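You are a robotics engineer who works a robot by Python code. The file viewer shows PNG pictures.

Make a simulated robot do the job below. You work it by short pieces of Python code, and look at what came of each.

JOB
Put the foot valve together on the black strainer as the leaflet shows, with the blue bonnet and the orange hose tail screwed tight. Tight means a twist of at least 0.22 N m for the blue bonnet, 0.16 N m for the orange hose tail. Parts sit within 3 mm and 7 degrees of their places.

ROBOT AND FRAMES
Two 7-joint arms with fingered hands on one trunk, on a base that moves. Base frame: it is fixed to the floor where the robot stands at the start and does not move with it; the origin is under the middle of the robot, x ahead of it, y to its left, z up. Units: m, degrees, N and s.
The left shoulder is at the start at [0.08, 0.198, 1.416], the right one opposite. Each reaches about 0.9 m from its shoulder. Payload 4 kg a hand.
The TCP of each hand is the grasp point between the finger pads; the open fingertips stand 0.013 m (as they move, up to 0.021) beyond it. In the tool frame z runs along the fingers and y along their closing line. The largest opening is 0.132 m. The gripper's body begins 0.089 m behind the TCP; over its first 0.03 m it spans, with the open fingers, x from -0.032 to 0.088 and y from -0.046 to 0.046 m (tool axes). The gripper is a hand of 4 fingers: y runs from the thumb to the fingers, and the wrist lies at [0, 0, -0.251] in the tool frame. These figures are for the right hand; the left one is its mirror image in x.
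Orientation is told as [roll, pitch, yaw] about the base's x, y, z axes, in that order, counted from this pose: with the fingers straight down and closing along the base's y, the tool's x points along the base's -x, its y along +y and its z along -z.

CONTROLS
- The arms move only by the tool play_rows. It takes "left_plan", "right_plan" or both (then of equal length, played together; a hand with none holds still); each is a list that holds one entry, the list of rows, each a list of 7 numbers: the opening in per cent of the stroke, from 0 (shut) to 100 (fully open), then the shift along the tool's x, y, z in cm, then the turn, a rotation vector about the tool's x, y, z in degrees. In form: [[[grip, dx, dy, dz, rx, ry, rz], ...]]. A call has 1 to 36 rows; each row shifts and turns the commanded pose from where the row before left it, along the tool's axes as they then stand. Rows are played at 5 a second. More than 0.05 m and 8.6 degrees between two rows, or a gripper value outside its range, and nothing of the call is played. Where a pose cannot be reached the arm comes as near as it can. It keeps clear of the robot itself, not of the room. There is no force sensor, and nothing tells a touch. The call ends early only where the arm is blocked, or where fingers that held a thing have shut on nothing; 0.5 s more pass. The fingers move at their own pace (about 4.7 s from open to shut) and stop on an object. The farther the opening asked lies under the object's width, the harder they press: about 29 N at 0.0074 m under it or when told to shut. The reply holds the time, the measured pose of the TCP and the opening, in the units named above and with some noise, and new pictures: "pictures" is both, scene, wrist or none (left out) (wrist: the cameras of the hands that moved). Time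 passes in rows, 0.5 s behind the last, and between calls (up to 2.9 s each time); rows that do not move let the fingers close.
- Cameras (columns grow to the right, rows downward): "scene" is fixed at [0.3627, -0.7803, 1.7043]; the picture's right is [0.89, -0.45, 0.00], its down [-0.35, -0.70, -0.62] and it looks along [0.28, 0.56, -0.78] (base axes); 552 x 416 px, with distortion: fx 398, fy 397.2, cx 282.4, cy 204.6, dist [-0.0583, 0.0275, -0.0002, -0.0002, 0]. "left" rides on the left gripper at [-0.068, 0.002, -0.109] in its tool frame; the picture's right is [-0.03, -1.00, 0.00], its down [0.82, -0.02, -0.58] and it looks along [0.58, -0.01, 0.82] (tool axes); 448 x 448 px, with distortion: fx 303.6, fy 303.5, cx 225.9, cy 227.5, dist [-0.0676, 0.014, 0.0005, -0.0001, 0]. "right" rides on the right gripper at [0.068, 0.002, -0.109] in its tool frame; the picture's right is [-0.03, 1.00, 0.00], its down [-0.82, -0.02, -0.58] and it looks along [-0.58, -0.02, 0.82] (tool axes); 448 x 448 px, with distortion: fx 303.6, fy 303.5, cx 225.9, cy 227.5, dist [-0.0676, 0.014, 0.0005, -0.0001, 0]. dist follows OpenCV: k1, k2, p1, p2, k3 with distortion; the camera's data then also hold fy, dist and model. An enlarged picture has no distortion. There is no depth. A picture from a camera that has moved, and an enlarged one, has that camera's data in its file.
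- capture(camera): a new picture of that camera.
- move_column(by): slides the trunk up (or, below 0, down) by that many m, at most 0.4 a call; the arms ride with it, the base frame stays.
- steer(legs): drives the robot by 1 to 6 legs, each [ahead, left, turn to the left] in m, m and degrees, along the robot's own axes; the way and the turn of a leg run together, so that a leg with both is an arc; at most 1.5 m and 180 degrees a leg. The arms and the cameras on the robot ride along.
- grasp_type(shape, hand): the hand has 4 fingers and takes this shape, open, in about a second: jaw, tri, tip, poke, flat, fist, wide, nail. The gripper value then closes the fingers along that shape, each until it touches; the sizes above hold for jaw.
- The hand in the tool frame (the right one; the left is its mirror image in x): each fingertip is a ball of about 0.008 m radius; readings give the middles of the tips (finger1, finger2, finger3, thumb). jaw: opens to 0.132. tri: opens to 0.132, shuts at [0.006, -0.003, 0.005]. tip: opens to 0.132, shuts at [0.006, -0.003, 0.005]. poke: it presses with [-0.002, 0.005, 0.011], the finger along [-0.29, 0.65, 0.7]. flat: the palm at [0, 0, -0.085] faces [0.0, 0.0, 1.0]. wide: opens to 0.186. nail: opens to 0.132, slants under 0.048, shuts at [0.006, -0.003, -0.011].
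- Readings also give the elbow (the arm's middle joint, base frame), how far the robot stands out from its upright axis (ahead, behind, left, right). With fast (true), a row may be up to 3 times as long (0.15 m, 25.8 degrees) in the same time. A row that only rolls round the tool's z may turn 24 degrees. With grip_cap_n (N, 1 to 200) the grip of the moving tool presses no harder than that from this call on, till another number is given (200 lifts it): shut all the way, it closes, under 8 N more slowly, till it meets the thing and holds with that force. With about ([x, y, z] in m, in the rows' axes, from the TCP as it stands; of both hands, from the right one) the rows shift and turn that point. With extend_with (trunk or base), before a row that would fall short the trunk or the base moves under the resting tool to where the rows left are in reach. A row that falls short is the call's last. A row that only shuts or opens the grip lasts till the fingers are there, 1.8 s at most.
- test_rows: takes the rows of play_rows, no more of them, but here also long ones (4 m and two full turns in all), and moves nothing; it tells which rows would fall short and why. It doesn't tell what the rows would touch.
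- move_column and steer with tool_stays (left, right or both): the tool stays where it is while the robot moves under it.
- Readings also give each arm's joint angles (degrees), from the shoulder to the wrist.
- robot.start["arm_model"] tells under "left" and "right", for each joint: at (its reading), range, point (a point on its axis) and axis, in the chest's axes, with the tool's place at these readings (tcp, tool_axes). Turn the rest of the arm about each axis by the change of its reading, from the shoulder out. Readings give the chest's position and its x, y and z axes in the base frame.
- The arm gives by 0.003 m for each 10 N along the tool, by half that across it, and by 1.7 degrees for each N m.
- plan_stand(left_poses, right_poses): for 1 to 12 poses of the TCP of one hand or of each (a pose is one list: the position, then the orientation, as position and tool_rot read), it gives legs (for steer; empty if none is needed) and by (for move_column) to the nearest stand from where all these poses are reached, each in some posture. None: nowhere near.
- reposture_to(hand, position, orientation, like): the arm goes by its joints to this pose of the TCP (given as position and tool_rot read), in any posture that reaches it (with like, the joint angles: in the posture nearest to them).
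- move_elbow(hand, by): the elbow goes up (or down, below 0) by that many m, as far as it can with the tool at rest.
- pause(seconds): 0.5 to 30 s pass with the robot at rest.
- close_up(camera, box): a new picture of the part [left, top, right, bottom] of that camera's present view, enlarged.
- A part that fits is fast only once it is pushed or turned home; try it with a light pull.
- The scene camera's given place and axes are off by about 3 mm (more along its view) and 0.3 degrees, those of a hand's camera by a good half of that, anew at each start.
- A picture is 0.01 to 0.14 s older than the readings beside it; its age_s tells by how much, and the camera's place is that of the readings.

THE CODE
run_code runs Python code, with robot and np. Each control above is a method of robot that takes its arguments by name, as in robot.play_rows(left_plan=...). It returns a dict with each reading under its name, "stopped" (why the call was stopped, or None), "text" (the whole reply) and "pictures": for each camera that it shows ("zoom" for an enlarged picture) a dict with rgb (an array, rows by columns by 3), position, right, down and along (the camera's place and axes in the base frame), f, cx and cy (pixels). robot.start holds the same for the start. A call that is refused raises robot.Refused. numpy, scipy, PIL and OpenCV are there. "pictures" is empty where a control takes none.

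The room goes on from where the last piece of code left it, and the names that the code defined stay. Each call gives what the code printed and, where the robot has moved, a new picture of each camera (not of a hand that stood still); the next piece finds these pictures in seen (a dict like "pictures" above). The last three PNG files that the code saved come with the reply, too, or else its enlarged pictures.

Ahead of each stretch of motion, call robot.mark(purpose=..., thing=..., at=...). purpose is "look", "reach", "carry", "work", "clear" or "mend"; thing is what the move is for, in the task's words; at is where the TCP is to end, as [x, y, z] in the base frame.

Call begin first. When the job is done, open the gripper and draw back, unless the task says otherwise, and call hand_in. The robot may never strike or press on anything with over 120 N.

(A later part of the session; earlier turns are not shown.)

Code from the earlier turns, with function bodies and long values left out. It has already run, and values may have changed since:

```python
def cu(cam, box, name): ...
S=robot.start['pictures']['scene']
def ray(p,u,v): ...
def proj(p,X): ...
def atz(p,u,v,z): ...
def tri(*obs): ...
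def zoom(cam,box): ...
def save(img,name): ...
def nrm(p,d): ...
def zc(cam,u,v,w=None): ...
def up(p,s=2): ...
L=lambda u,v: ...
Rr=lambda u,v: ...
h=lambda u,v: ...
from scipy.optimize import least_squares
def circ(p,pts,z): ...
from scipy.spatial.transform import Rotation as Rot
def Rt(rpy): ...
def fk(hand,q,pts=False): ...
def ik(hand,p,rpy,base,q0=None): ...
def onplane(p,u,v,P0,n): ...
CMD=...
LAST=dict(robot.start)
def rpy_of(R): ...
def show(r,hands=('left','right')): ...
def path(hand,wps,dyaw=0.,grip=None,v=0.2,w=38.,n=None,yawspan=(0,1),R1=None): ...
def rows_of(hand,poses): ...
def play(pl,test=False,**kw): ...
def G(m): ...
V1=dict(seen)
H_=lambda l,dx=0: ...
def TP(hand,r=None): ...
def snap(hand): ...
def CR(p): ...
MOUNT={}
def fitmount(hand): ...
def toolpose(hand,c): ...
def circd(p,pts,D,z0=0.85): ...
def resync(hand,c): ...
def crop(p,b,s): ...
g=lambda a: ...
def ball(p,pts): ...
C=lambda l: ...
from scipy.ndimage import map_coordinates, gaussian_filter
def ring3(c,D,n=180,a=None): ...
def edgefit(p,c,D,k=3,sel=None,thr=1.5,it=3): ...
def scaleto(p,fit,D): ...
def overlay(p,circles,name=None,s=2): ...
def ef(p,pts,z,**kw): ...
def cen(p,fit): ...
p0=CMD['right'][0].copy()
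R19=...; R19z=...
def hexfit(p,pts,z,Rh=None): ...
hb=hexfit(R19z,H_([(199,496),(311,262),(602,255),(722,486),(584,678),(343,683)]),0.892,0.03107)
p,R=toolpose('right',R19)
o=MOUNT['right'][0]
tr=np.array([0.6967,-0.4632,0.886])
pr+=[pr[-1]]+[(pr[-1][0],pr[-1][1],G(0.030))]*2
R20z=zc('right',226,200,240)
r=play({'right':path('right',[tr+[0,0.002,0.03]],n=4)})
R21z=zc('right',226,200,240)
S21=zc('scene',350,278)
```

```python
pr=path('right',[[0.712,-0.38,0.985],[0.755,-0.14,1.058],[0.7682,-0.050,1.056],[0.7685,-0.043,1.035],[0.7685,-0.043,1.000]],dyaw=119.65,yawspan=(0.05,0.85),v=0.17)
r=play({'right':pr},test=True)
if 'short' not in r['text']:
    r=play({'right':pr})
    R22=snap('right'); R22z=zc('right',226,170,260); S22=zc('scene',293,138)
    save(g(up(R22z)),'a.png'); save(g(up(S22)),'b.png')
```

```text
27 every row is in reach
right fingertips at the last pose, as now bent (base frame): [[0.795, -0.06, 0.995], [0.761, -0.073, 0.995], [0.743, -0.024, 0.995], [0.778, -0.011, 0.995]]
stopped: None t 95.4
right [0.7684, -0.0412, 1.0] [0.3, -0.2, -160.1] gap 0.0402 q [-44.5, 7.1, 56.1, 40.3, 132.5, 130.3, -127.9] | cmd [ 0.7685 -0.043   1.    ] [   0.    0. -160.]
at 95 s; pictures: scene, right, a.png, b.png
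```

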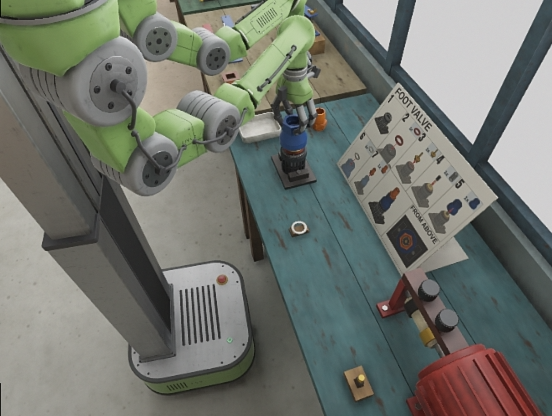

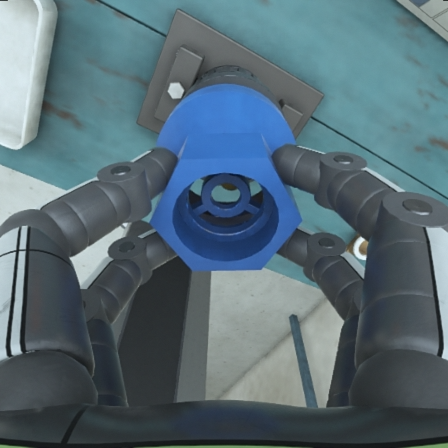

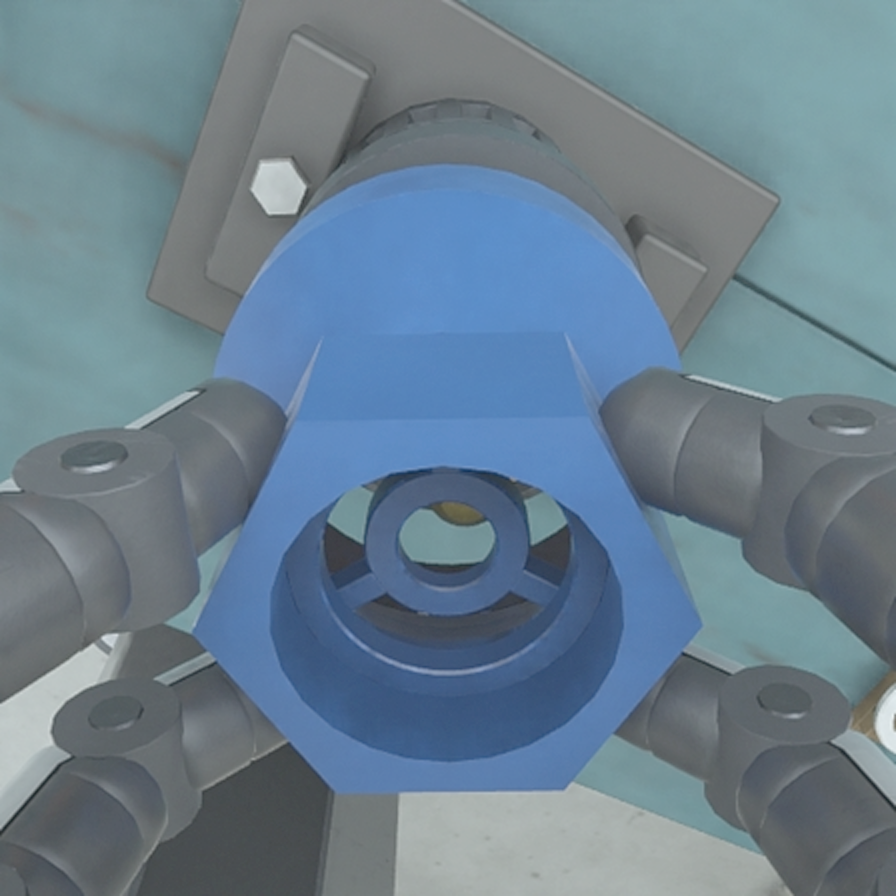

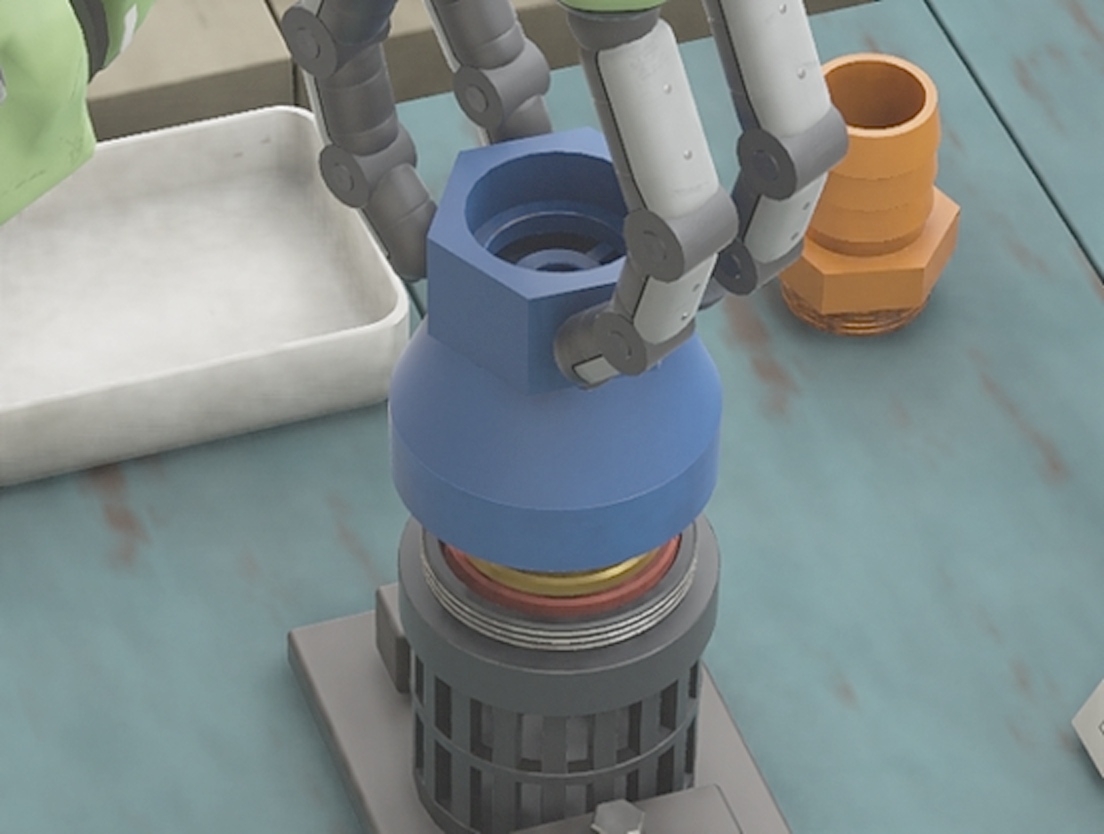

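```python
def edgepts(p,c,D,k=3,sel=None,thr=1.5):
    im=gaussian_filter(g(np.asarray(p['rgb'])).astype(float),(0.7,0.7,0))
    U=proj(p,ring3(c,D)); T=np.roll(U,-1,0)-np.roll(U,1,0); N=np.c_[T[:,1],-T[:,0]];N/=np.linalg.norm(N,axis=1)[:,None]
    s=np.arange(-k,k+.01,.1); Q=U[:,None]+s[None,:,None]*N[:,None]
    f=lambda Q:np.stack([map_coordinates(im[...,i],[Q[...,1],Q[...,0]],order=3,mode='nearest') for i in range(3)],-1)
    gr=np.linalg.norm(f(Q+.5*N[:,None])-f(Q-.5*N[:,None]),axis=-1); j=gr.argmax(1); E=Q[np.arange(len(U)),j]
    ok=(j>1)&(j<len(s)-2)&(gr.max(1)>thr)
    if sel is not None: ok&=sel(E[:,0]*2,E[:,1]*2)
    return E[ok]
def fit3(obs,D,c0,refine=True):
    def res(c,obs):
        return np.concatenate([(np.linalg.norm(np.array([atz(p,u,v,c[2])[:2] for u,v in E])-c[:2],axis=1)-D/2)*1e3 for p,E in obs])
    o=[(p,H_(pts)) for p,pts,sel in obs]
    c=least_squares(res,c0,args=(o,),x_scale=1e-3).x
    if refine:
        o=[(p,edgepts(p,c,D,2,sel)) for p,pts,sel in obs]
        s=least_squares(res,c,args=(o,),loss='cauchy',f_scale=.15,x_scale=1e-3); c=s.x
        print('  n',[len(e) for _,e in o],'med',np.median(np.abs(s.fun)).round(3))
    return c
bb=fit3([(R22z,[(275,250),(350,188),(447,164),(550,188),(625,250)],lambda u,v:v<255),(S22,[(395,485),(450,547),(555,572),(655,549),(714,485)],lambda u,v:v>480)],0.0765,[0.768,-0.043,0.93])
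cb=fit3([(R22z,[(315,195),(370,143),(460,119),(550,140),(615,205)],lambda u,v:v<195),(S22,[(402,630),(460,692),(558,715),(655,692),(715,630)],lambda u,v:v>625)],0.0765,[0.768,-0.043,0.89])
bt=fit3([(R22z,[(271,625),(447,466),(623,620),(447,760)],None),(S22,[(465,215),(500,166),(560,152),(560,273),(490,252)],lambda u,v:u<605)],0.04265,[0.768,-0.043,1.005])
print(bb,cb,bt,'off',bb-cb,'tilt',bt-bb)
print('stem',[circ(R22z,H_([(429,508),(445,522),(462,526),(480,523),(490,517)]),z) for z in (0.968,)])
overlay(R22z,[(bb,.0765),(cb,.0765),(bt,.04265),(np.r_[cb[:2],0.9695],.012)],'a.png');overlay(S22,[(bb,.0765),(cb,.0765),(bt,.04265)],'b.png');
```

```text
n [38, 67] med 0.261
  n [47, 70] med 0.234
  n [132, 100] med 0.223
[ 0.7681 -0.0409  0.9347] [ 0.7688 -0.0433  0.8893] [ 0.7683 -0.0407  1.009 ] off [-0.0008  0.0024  0.0454] tilt [0.0002 0.0002 0.0743]
stem [(array([ 0.7673, -0.0444,  0.968 ]), np.float64(0.0123), np.float64(0.0))]
at 95 s; pictures: a.png, b.png
```

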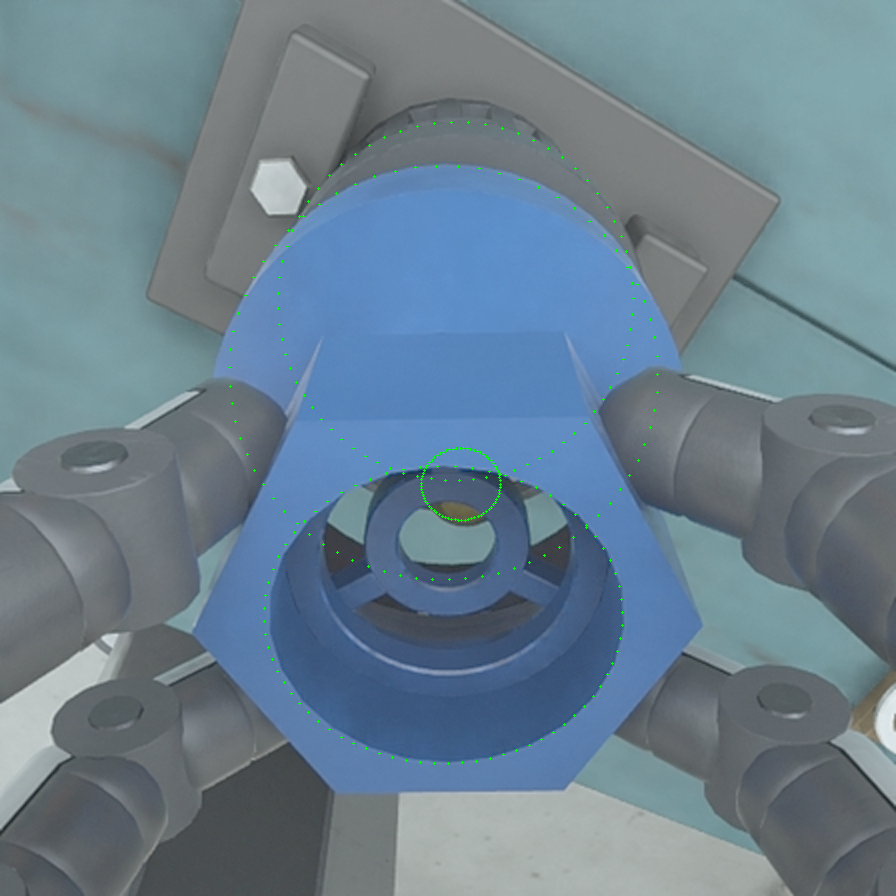

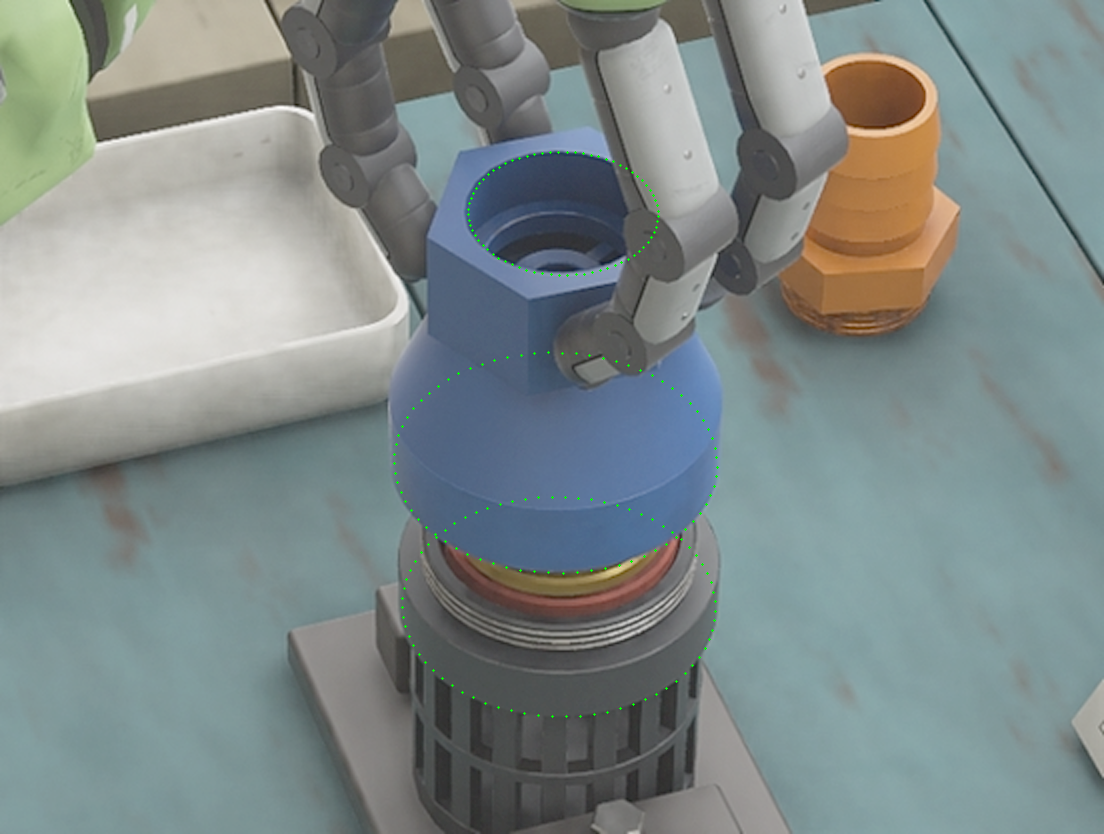

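```python
tr=CMD['right'][0]+[0.0008,-0.0024,-0.0225]
r=play({'right':path('right',[tr+[0,0,0.017],tr],n=8)})
R23=snap('right'); R23z=zc('right',226,170,260); S23=zc('scene',293,138)
save(g(up(R23z)),'a.png'); save(g(up(S23)),'b.png'); print(toolpose('right',R23)[0]); print(r['right joints allow a turn about the tool\'s z of'])
```

```text
stopped: None t 97.5
right [0.7684, -0.0434, 0.9777] [0.2, -0.2, -160.1] gap 0.0402 q [-44.1, 7.9, 52.0, 40.9, 135.5, 125.9, -125.4] | cmd [ 0.7693 -0.0454  0.9775] [   0.    0. -160.]
[ 0.7697 -0.0442  0.9786]
[310.0, -50.0]
at 97 s; pictures: scene, right, a.png, b.png
```

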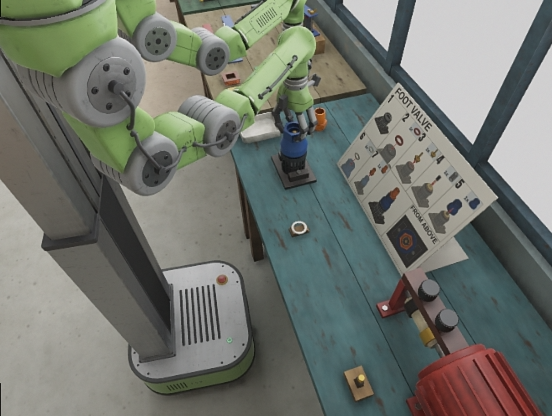

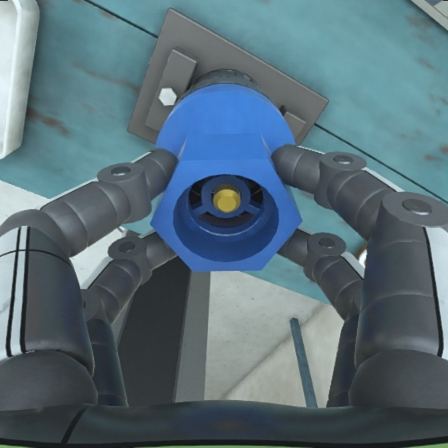

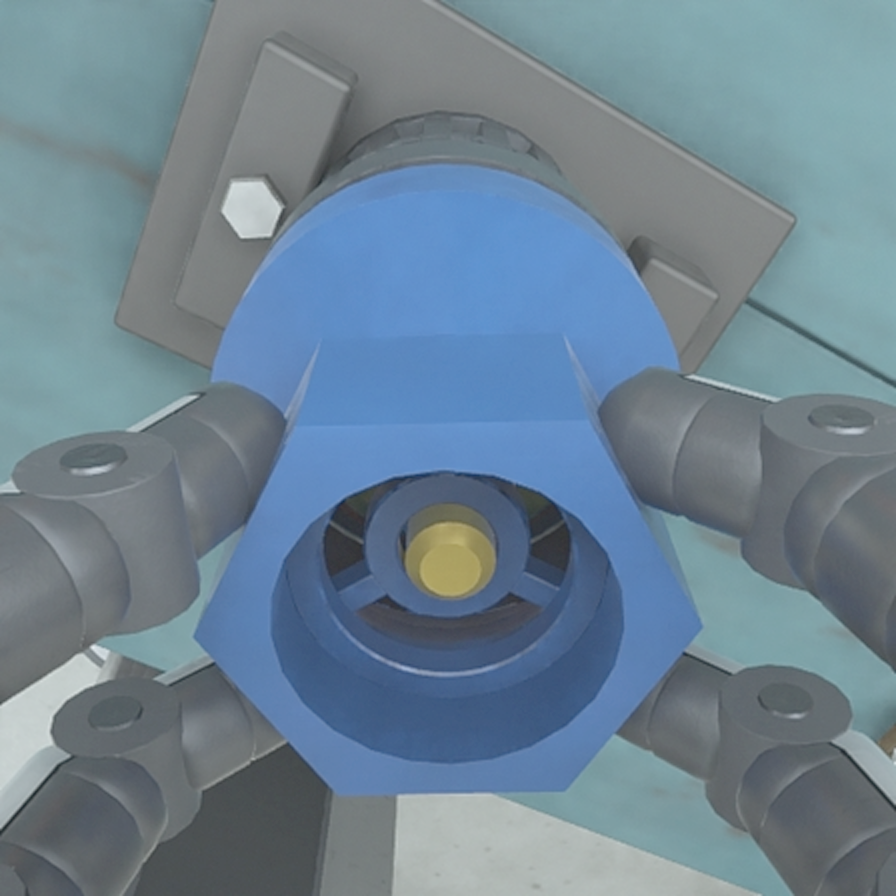

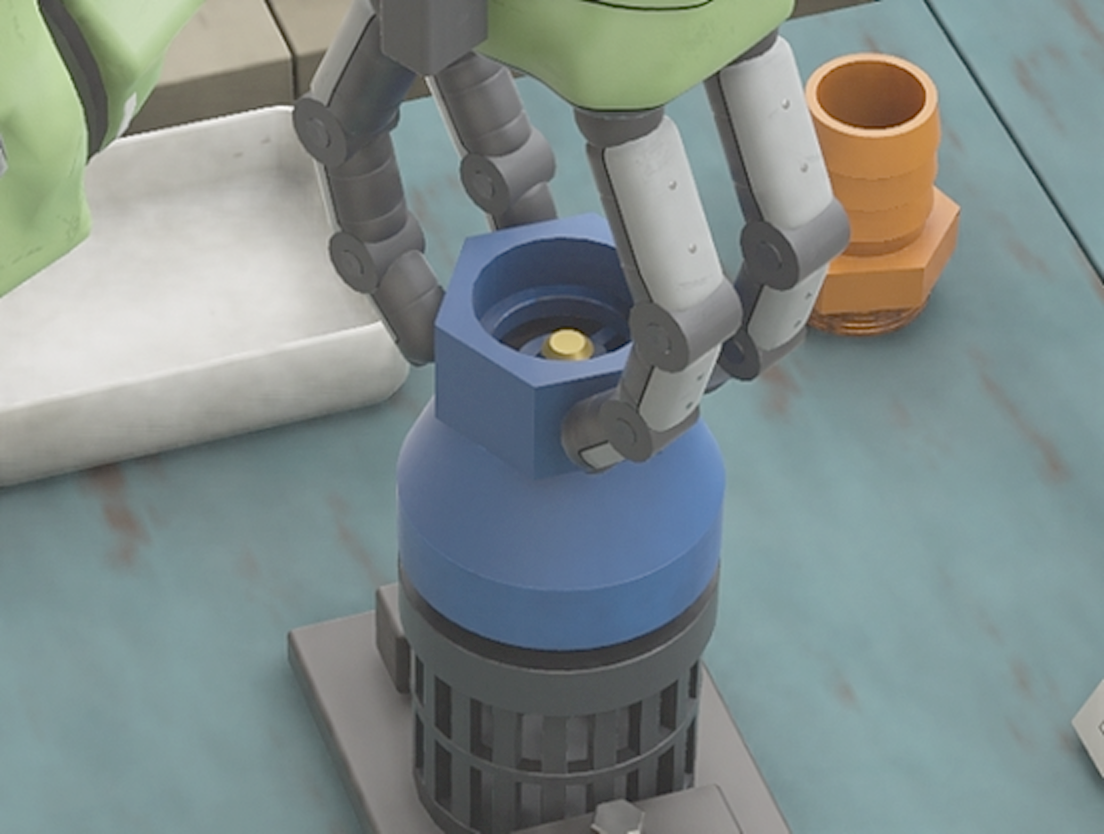

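```python
def gapB(p):
    # height of the bonnet's lower rim in the fixed camera, on the strainer's axis
    im=np.asarray(p['rgb']).astype(float); out=[]
    for a in np.radians(np.arange(215,268,4)):
        zs=np.arange(0.897,0.922,0.0001); X=np.c_[0.7686+0.03825*np.cos(a)+0*zs,-0.043+0.03825*np.sin(a)+0*zs,zs]; U=proj(p,X)
        v=map_coordinates(im[...,2]-im[...,0],[U[:,1],U[:,0]],order=1); th=(v[:15].mean()+v[-30:].mean())/2
        out.append(zs[np.argmax(v>th)])
    return round(float(np.median(out)),5)
print(gapB(S23))
def twist(hand,ang,dz,step=15.):
    p,R,gp=CMD[hand]; n=max(2,int(np.ceil(abs(ang)/step))+1)
    vel=np.minimum(1,np.minimum(np.arange(n)+1,n-np.arange(n))/2.); s=np.cumsum(vel)/vel.sum()
    return [(p+R[:,2]*dz*x,R@Rot.from_euler('z',ang*x,degrees=True).as_matrix(),gp) for x in s]
robot.mark(purpose='work',thing='blue bonnet',at=[0.769,-0.044,0.970])
def chain(hand,*fs):
    keep=list(CMD[hand]); out=[]
    for f in fs:
        out+=f(); CMD[hand]=list(out[-1])
    CMD[hand]=keep; return out
pr=chain('right',lambda:path('right',[CMD['right'][0]+[0,0,-0.002]],n=2),lambda:twist('right',140,0.0008,12))
try:
    r=play({'right':pr})
except robot.Refused as ex:
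    print('refused',ex)
    pr=chain('right',lambda:path('right',[CMD['right'][0]+[0,0,-0.002]],n=2),lambda:twist('right',140,0.0008,8.4)); r=play({'right':pr})
R24=snap('right'); R24z=zc('right',226,170,260); S24=zc('scene',293,138)
save(g(up(R24z)),'a.png'); save(g(up(S24)),'b.png'); print(toolpose('right',R24)[0],gapB(S24))
```

```text
0.9116
stopped: None t 101.0
right [0.7694, -0.0445, 0.9757] [-0.1, 0.3, 59.9] gap 0.0399 q [-44.2, 14.7, 32.5, 59.0, 129.2, 135.1, 8.5] | cmd [ 0.7693 -0.0454  0.9747] [ 0.  0. 60.]
[ 0.7699 -0.0434  0.9773] 0.9106
at 101 s; pictures: scene, right, a.png, b.png
```

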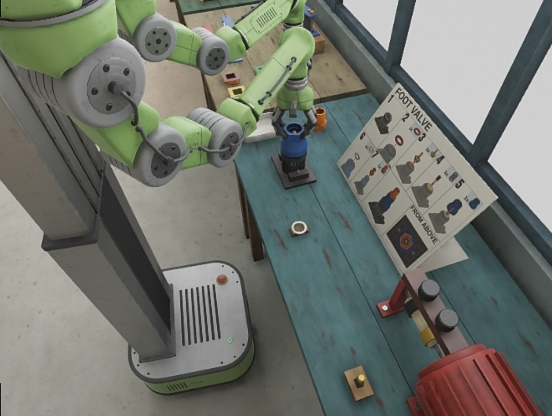

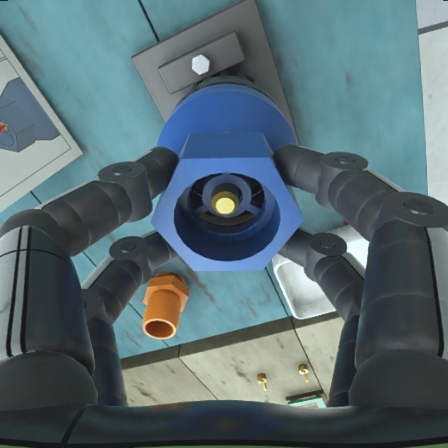

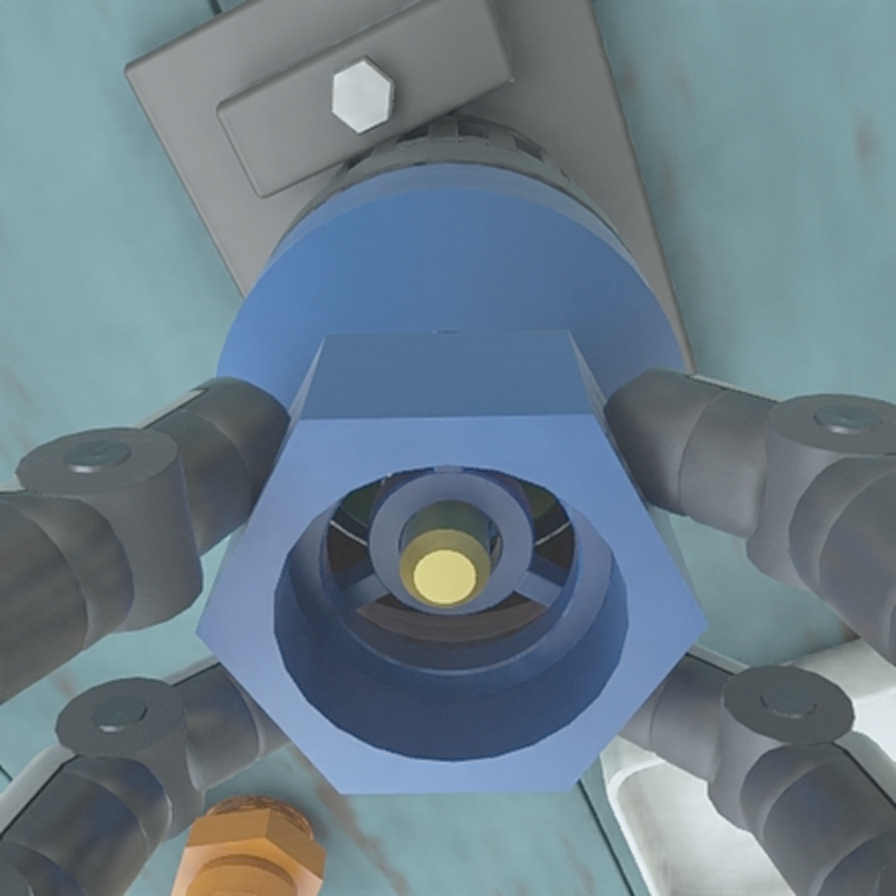

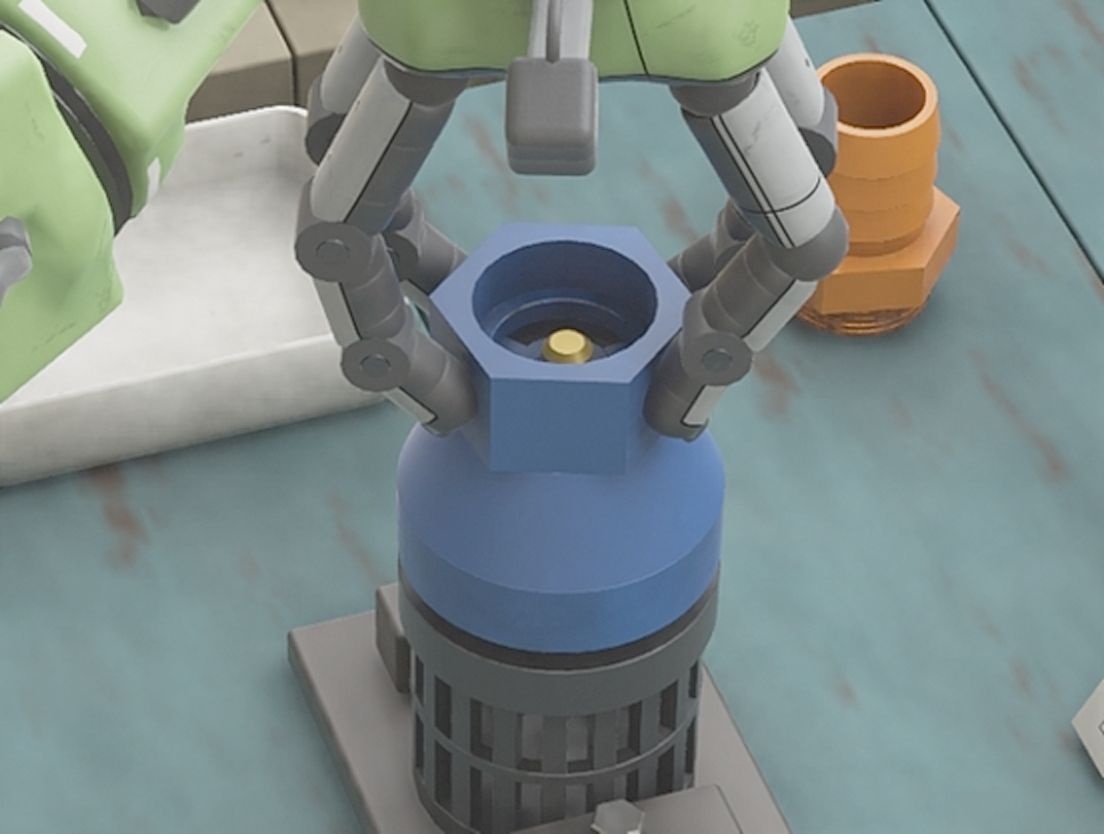

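```python
def look(hand,box=(226,170,260),sc=(293,138)):
    c=snap(hand); z=zc(hand,*box); s=zc('scene',*sc)
    save(np.hstack([g(up(z))[31:865],g(up(s))[:,200:950]]),'a.png'); p,R=toolpose(hand,c); print('cam tool',p,rpy_of(R).round(2),'rim',gapB(s)); return c,z,s
r=play({'right':twist('right',145,0.0008,14)})
R25,R25z,S25=look('right')
```

```text
stopped: None t 103.9
right [0.7693, -0.0434, 0.976] [-0.1, -0.1, -84.9] gap 0.0399 q [-44.1, 22.7, 13.6, 73.3, 124.6, 141.6, 148.6] | cmd [ 0.7693 -0.0454  0.9739] [  0.   0. -85.]
cam tool [ 0.7688 -0.0432  0.9763] [ -0.04  -0.2  -84.9 ] rim 0.90975
at 104 s; pictures: scene, right, a.png
```

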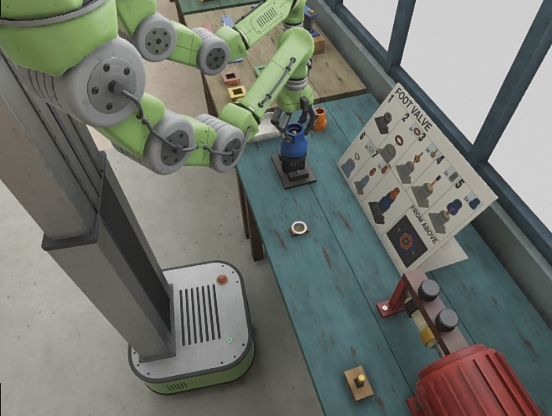

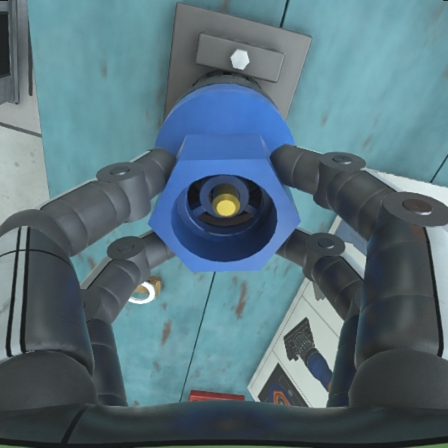

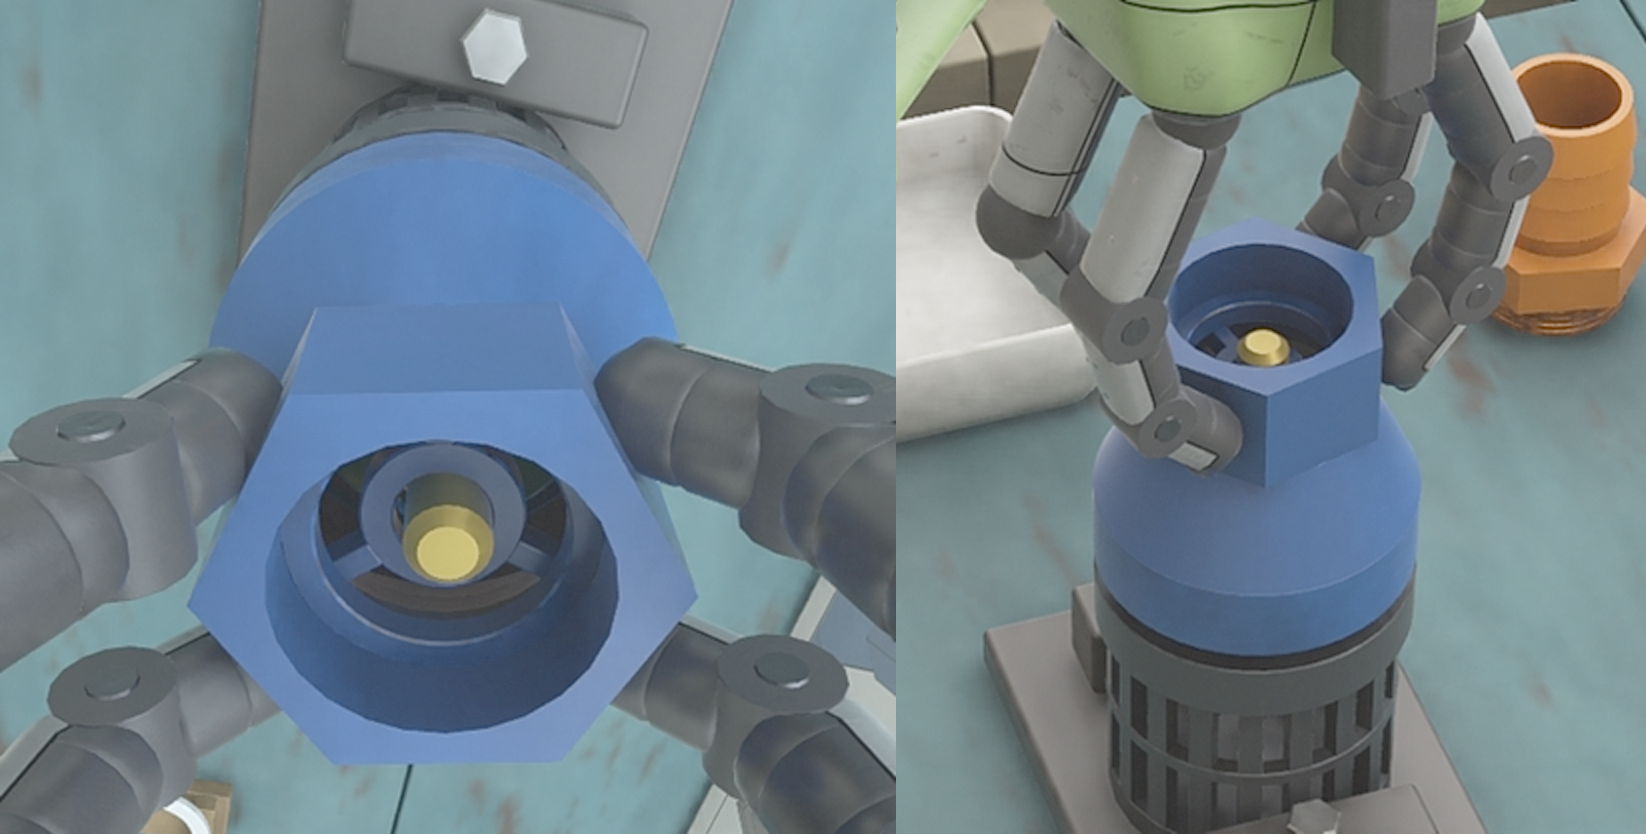

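```python
def hold(hand,gp,n=1): return [(CMD[hand][0],CMD[hand][1],gp)]*n
def regrip(hand,back,go,gc,cap,up_=0.):
    pl=chain(hand,lambda:hold(hand,go),lambda:twist(hand,-back,-up_,22),lambda:hold(hand,go),lambda:hold(hand,gc))
    return play({hand:pl},grip_cap_n=cap)
r=regrip('right',300,G(0.061),G(0.030),14,0.001)
if not r['stopped'] and 0.037<r['right_finger_gap']<0.045:
    print(gapB(zc('scene',293,138)))
    r=play({'right':twist('right',300,0.0018,18)})
R26,R26z,S26=look('right')
```

```text
stopped: None t 110.3
right [0.7711, -0.0432, 0.9729] [0.4, -0.2, -145.0] gap 0.0367 q [-44.2, 8.0, 51.0, 41.5, 135.5, 125.3, -140.2] | cmd [ 0.7693 -0.0454  0.9749] [   0.    0. -145.]
cam tool [ 0.7705 -0.044   0.9739] [   0.32   -0.32 -144.9 ] rim 0.9098
at 110 s; pictures: scene, right, a.png
```

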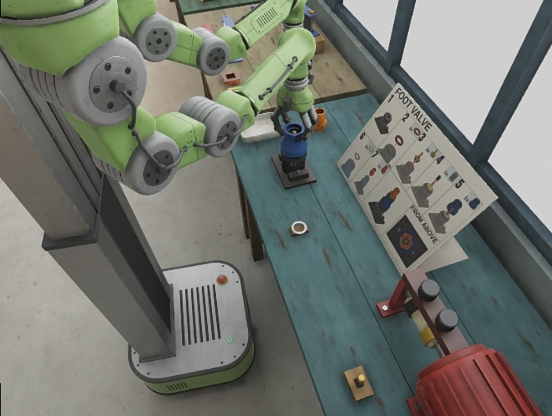

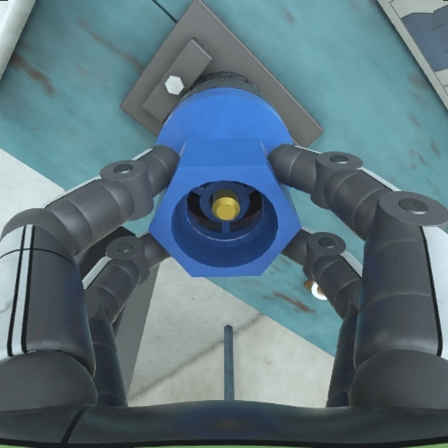

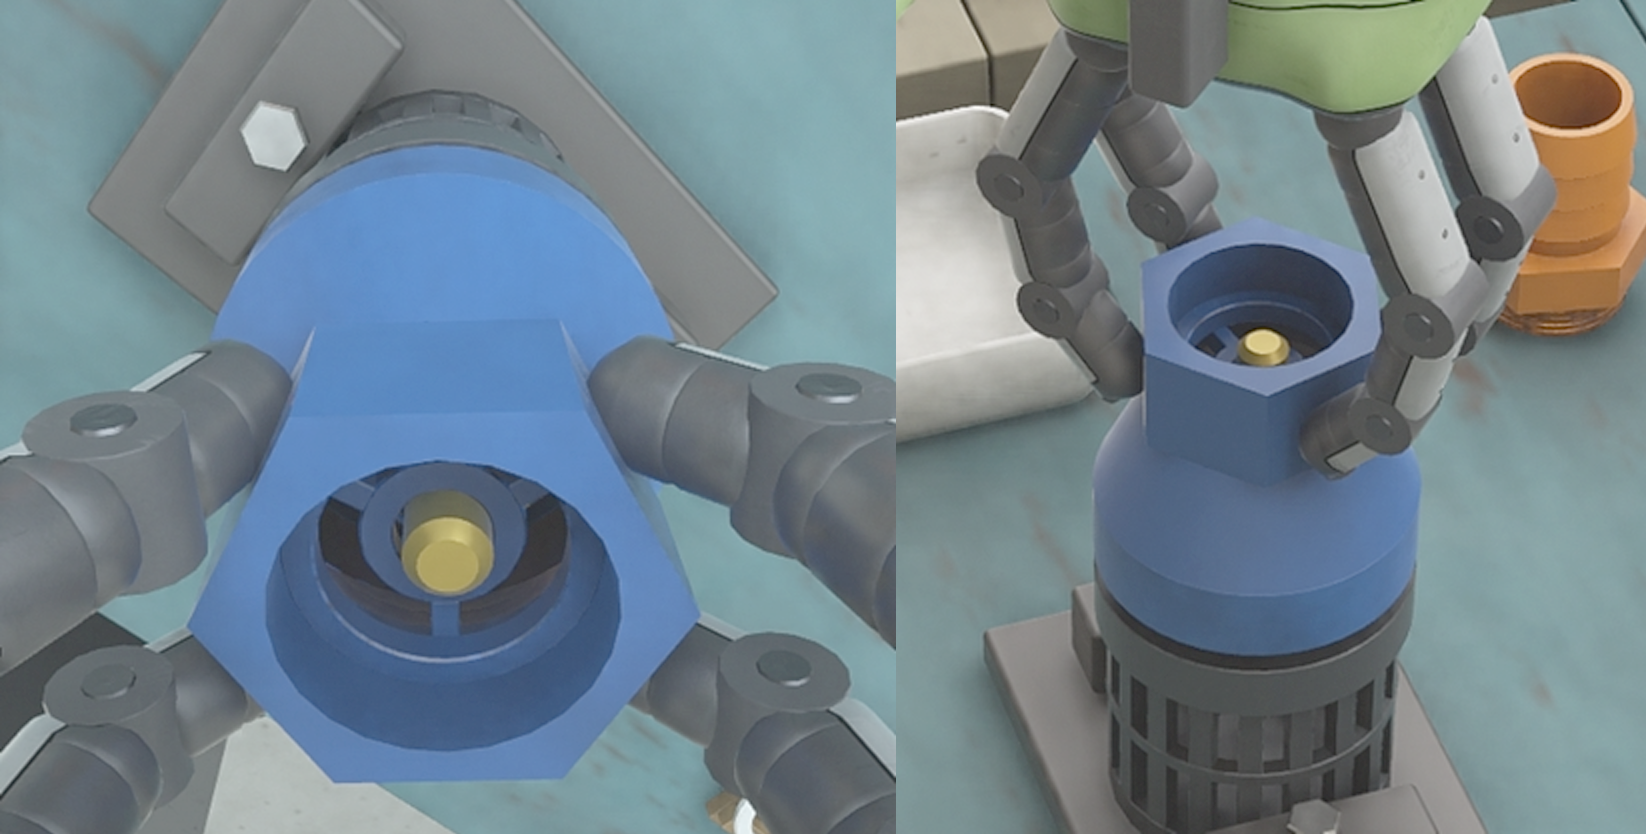

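```python
print(LAST['right_fingertips'])
r=play({'right':twist('right',300,0.0018,18)}); print(r['right_fingertips'])
R27,R27z,S27=look('right')
```

```text
[[0.0187, 0.0251, 0.0055], [-0.0177, 0.0271, 0.0046], [-0.0179, -0.0276, 0.0047], [0.0182, -0.0252, 0.0048]]
stopped: None t 114.4
right [0.7682, -0.0424, 0.9713] [-0.1, -0.2, -85.5] gap 0.0364 q [-44.1, 23.2, 11.6, 74.7, 125.0, 141.2, 149.5] | cmd [ 0.7693 -0.0454  0.9731] [  0.   0. -85.]
[[0.0187, 0.0251, 0.0055], [-0.0177, 0.0271, 0.0046], [-0.0179, -0.0276, 0.0047], [0.0182, -0.0252, 0.0048]]
cam tool [ 0.7679 -0.0429  0.972 ] [ -0.04  -0.18 -85.47] rim 0.90765
at 114 s; pictures: scene, right, a.png
```

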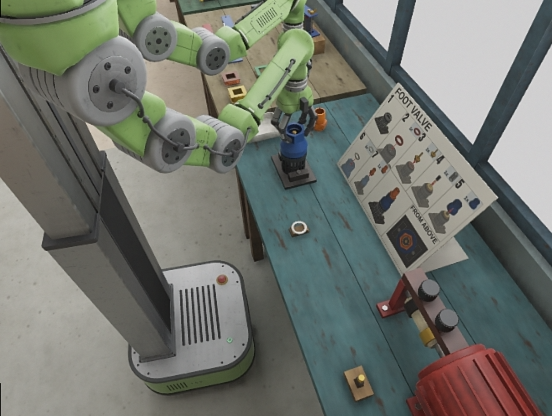

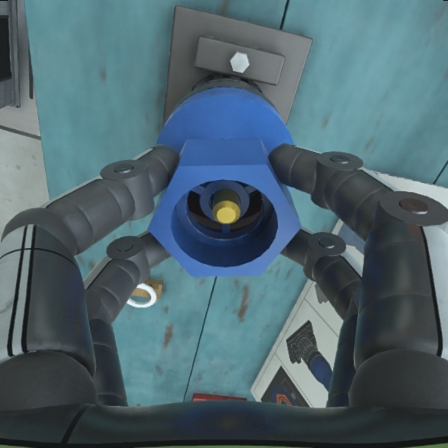

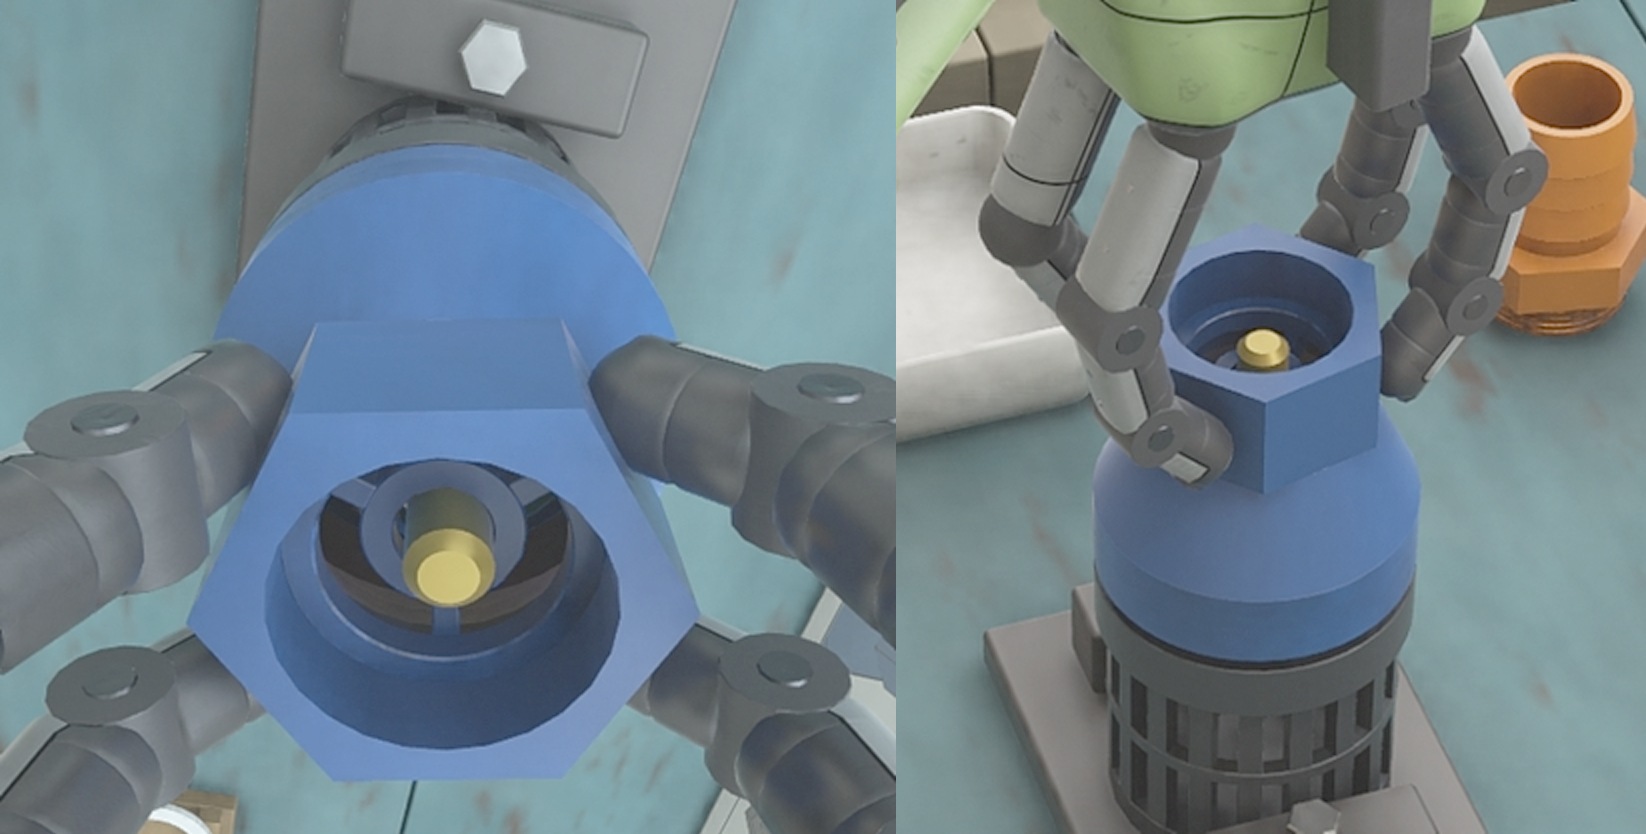

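```python
def hexang(p,c,a0,Rh=0.03107,k=5,sides=range(6)):
    im=gaussian_filter(g(np.asarray(p['rgb'])).astype(float),(0.7,0.7,0)); x=np.array([c[0],c[1],Rh*0.866,a0]); z=c[2]
    for it in range(3):
        P=[];I=[]
        for i in sides:
            an=np.radians(x[3]+30+60*i); n=np.array([np.cos(an),np.sin(an),0]); t=np.array([-n[1],n[0],0])
            X=np.array([x[0],x[1],z])+n*x[2]+np.linspace(-.45,.45,15)[:,None]*Rh*t
            U=proj(p,X); T=U[-1]-U[0]; N=np.array([T[1],-T[0]])/np.linalg.norm(T)
            s=np.arange(-k,k+.01,.1); Q=U[:,None]+s[None,:,None]*N
            f=lambda Q:np.stack([map_coordinates(im[...,j],[Q[...,1],Q[...,0]],order=1,mode='nearest') for j in range(3)],-1)
            gr=np.linalg.norm(f(Q+.7*N)-f(Q-.7*N),axis=-1); j=gr.argmax(1)
            for m in range(15):
                if 1<j[m]<len(s)-2: P.append(atz(p,*Q[m,j[m]],z)[:2]); I.append(i)
        P=np.array(P);I=np.array(I)
        def res(x):
            an=np.radians(x[3]+30+60*I); return ((P[:,0]-x[0])*np.cos(an)+(P[:,1]-x[1])*np.sin(an)-x[2])*1e3
        so=least_squares(res,x,loss='cauchy',f_scale=.1,x_scale=[1e-3,1e-3,1e-3,1]); x=so.x; k=max(2,k*.6)
    return x,round(float(np.median(np.abs(so.fun))),3)
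def lag(c,z,zt=-0.0096):
    p,R=toolpose('right',c); yaw=rpy_of(R)[2]
    x,e=hexang(z,p+R@np.array([0.0003,0,zt]),yaw+90)
    return round(x[3]-yaw-90,2),round(x[2],5),e
print(lag(R26,R26z),lag(R27,R27z))
r=regrip('right',300,G(0.061),G(0.030),14,0.0)
R28,R28z,S28=look('right'); print(lag(R28,R28z))
if not r['stopped'] and 0.034<r['right_finger_gap']<0.045:
    r=play({'right':twist('right',140,0.001,18)}); print(r['right_fingertips'])
    R29,R29z,S29=look('right'); print(lag(R29,R29z))
```

```text
(np.float64(-0.3), np.float64(0.027), 0.039) (np.float64(-0.34), np.float64(0.02699), 0.085)
stopped: None t 120.1
right [0.7701, -0.0453, 0.9716] [0.1, -0.1, -145.0] gap 0.0411 q [-44.0, 8.2, 49.2, 43.6, 135.6, 125.7, -140.5] | cmd [ 0.7693 -0.0454  0.9731] [   0.    0. -145.]
cam tool [ 0.7695 -0.0434  0.9726] [   0.11    0.   -145.03] rim 0.9077
(np.float64(-0.67), np.float64(0.02701), 0.063)
stopped: None t 122.3
right [0.769, -0.0451, 0.9695] [0.0, 0.3, 74.9] gap 0.0402 q [-44.1, 14.9, 30.5, 60.7, 129.5, 134.8, -6.3] | cmd [ 0.7693 -0.0454  0.9721] [ 0.  0. 75.]
[[0.0177, 0.0262, 0.0046], [-0.0185, 0.0268, 0.0036], [-0.0177, -0.0266, 0.0046], [0.0188, -0.025, 0.0037]]
cam tool [ 0.7684 -0.0457  0.9702] [-0.03  0.31 74.89] rim 0.90695
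(np.float64(-0.53), np.float64(0.02694), 0.034)
at 122 s; pictures: scene, right, a.png
```

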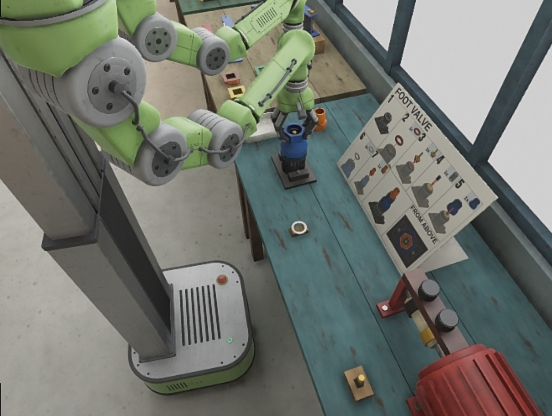

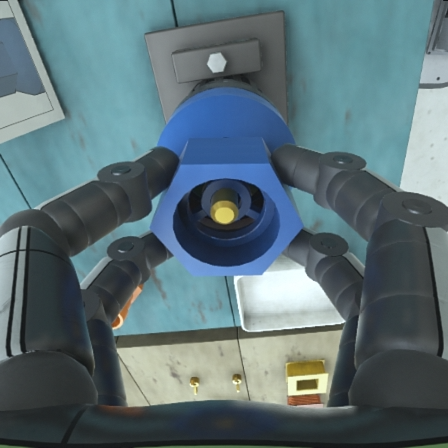

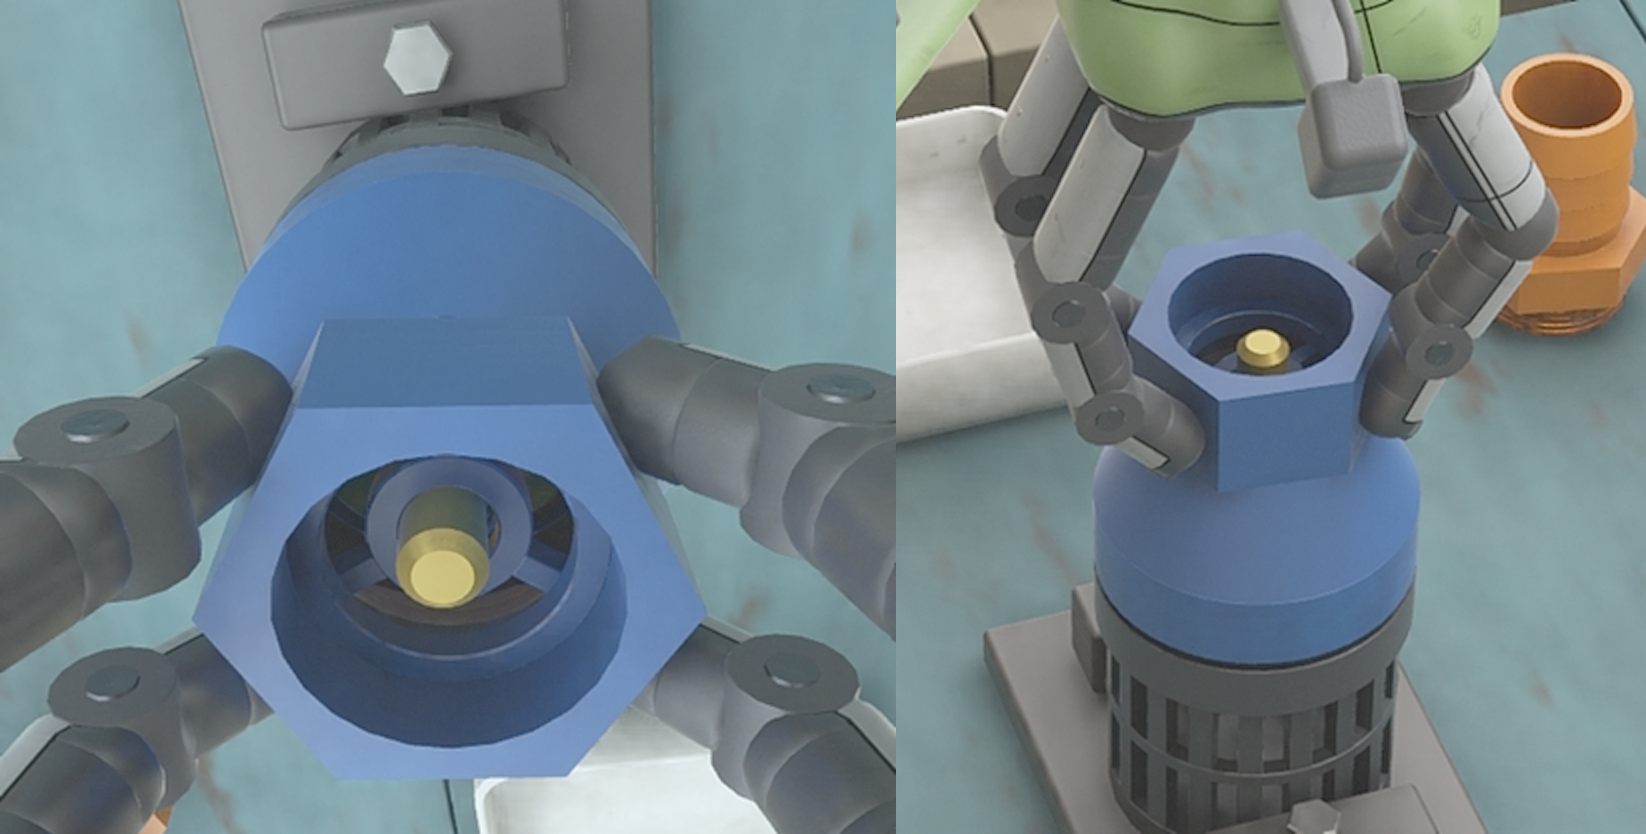

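```python
for a in (80,80):
    r=play({'right':twist('right',a,a/360*0.0025,14)})
    Rk,Rkz,Sk=look('right'); lg=lag(Rk,Rkz); print(lg)
    if r['stopped'] or abs(lg[0]+0.5)>0.8: break
```

```text
stopped: None t 124.0
right [0.7664, -0.0439, 0.9703] [-0.2, 0.2, -5.2] gap 0.0404 q [-44.1, 19.4, 20.0, 68.5, 127.1, 138.6, 71.1] | cmd [ 0.7693 -0.0454  0.9715] [ 0.  0. -5.]
cam tool [ 0.7691 -0.0441  0.9704] [-0.14  0.15 -5.28] rim 0.9063
(np.float64(-0.61), np.float64(0.02698), 0.033)
stopped: None t 125.9
right [0.7699, -0.0429, 0.9707] [0.2, 0.0, -85.2] gap 0.0402 q [-44.1, 23.3, 10.9, 75.3, 125.4, 140.6, 149.7] | cmd [ 0.7693 -0.0454  0.971 ] [  0.   0. -85.]
cam tool [ 0.7699 -0.0422  0.9704] [  0.11  -0.09 -85.18] rim 0.9057
(np.float64(-0.73), np.float64(0.02686), 0.043)
at 126 s; pictures: scene, right, a.png
```

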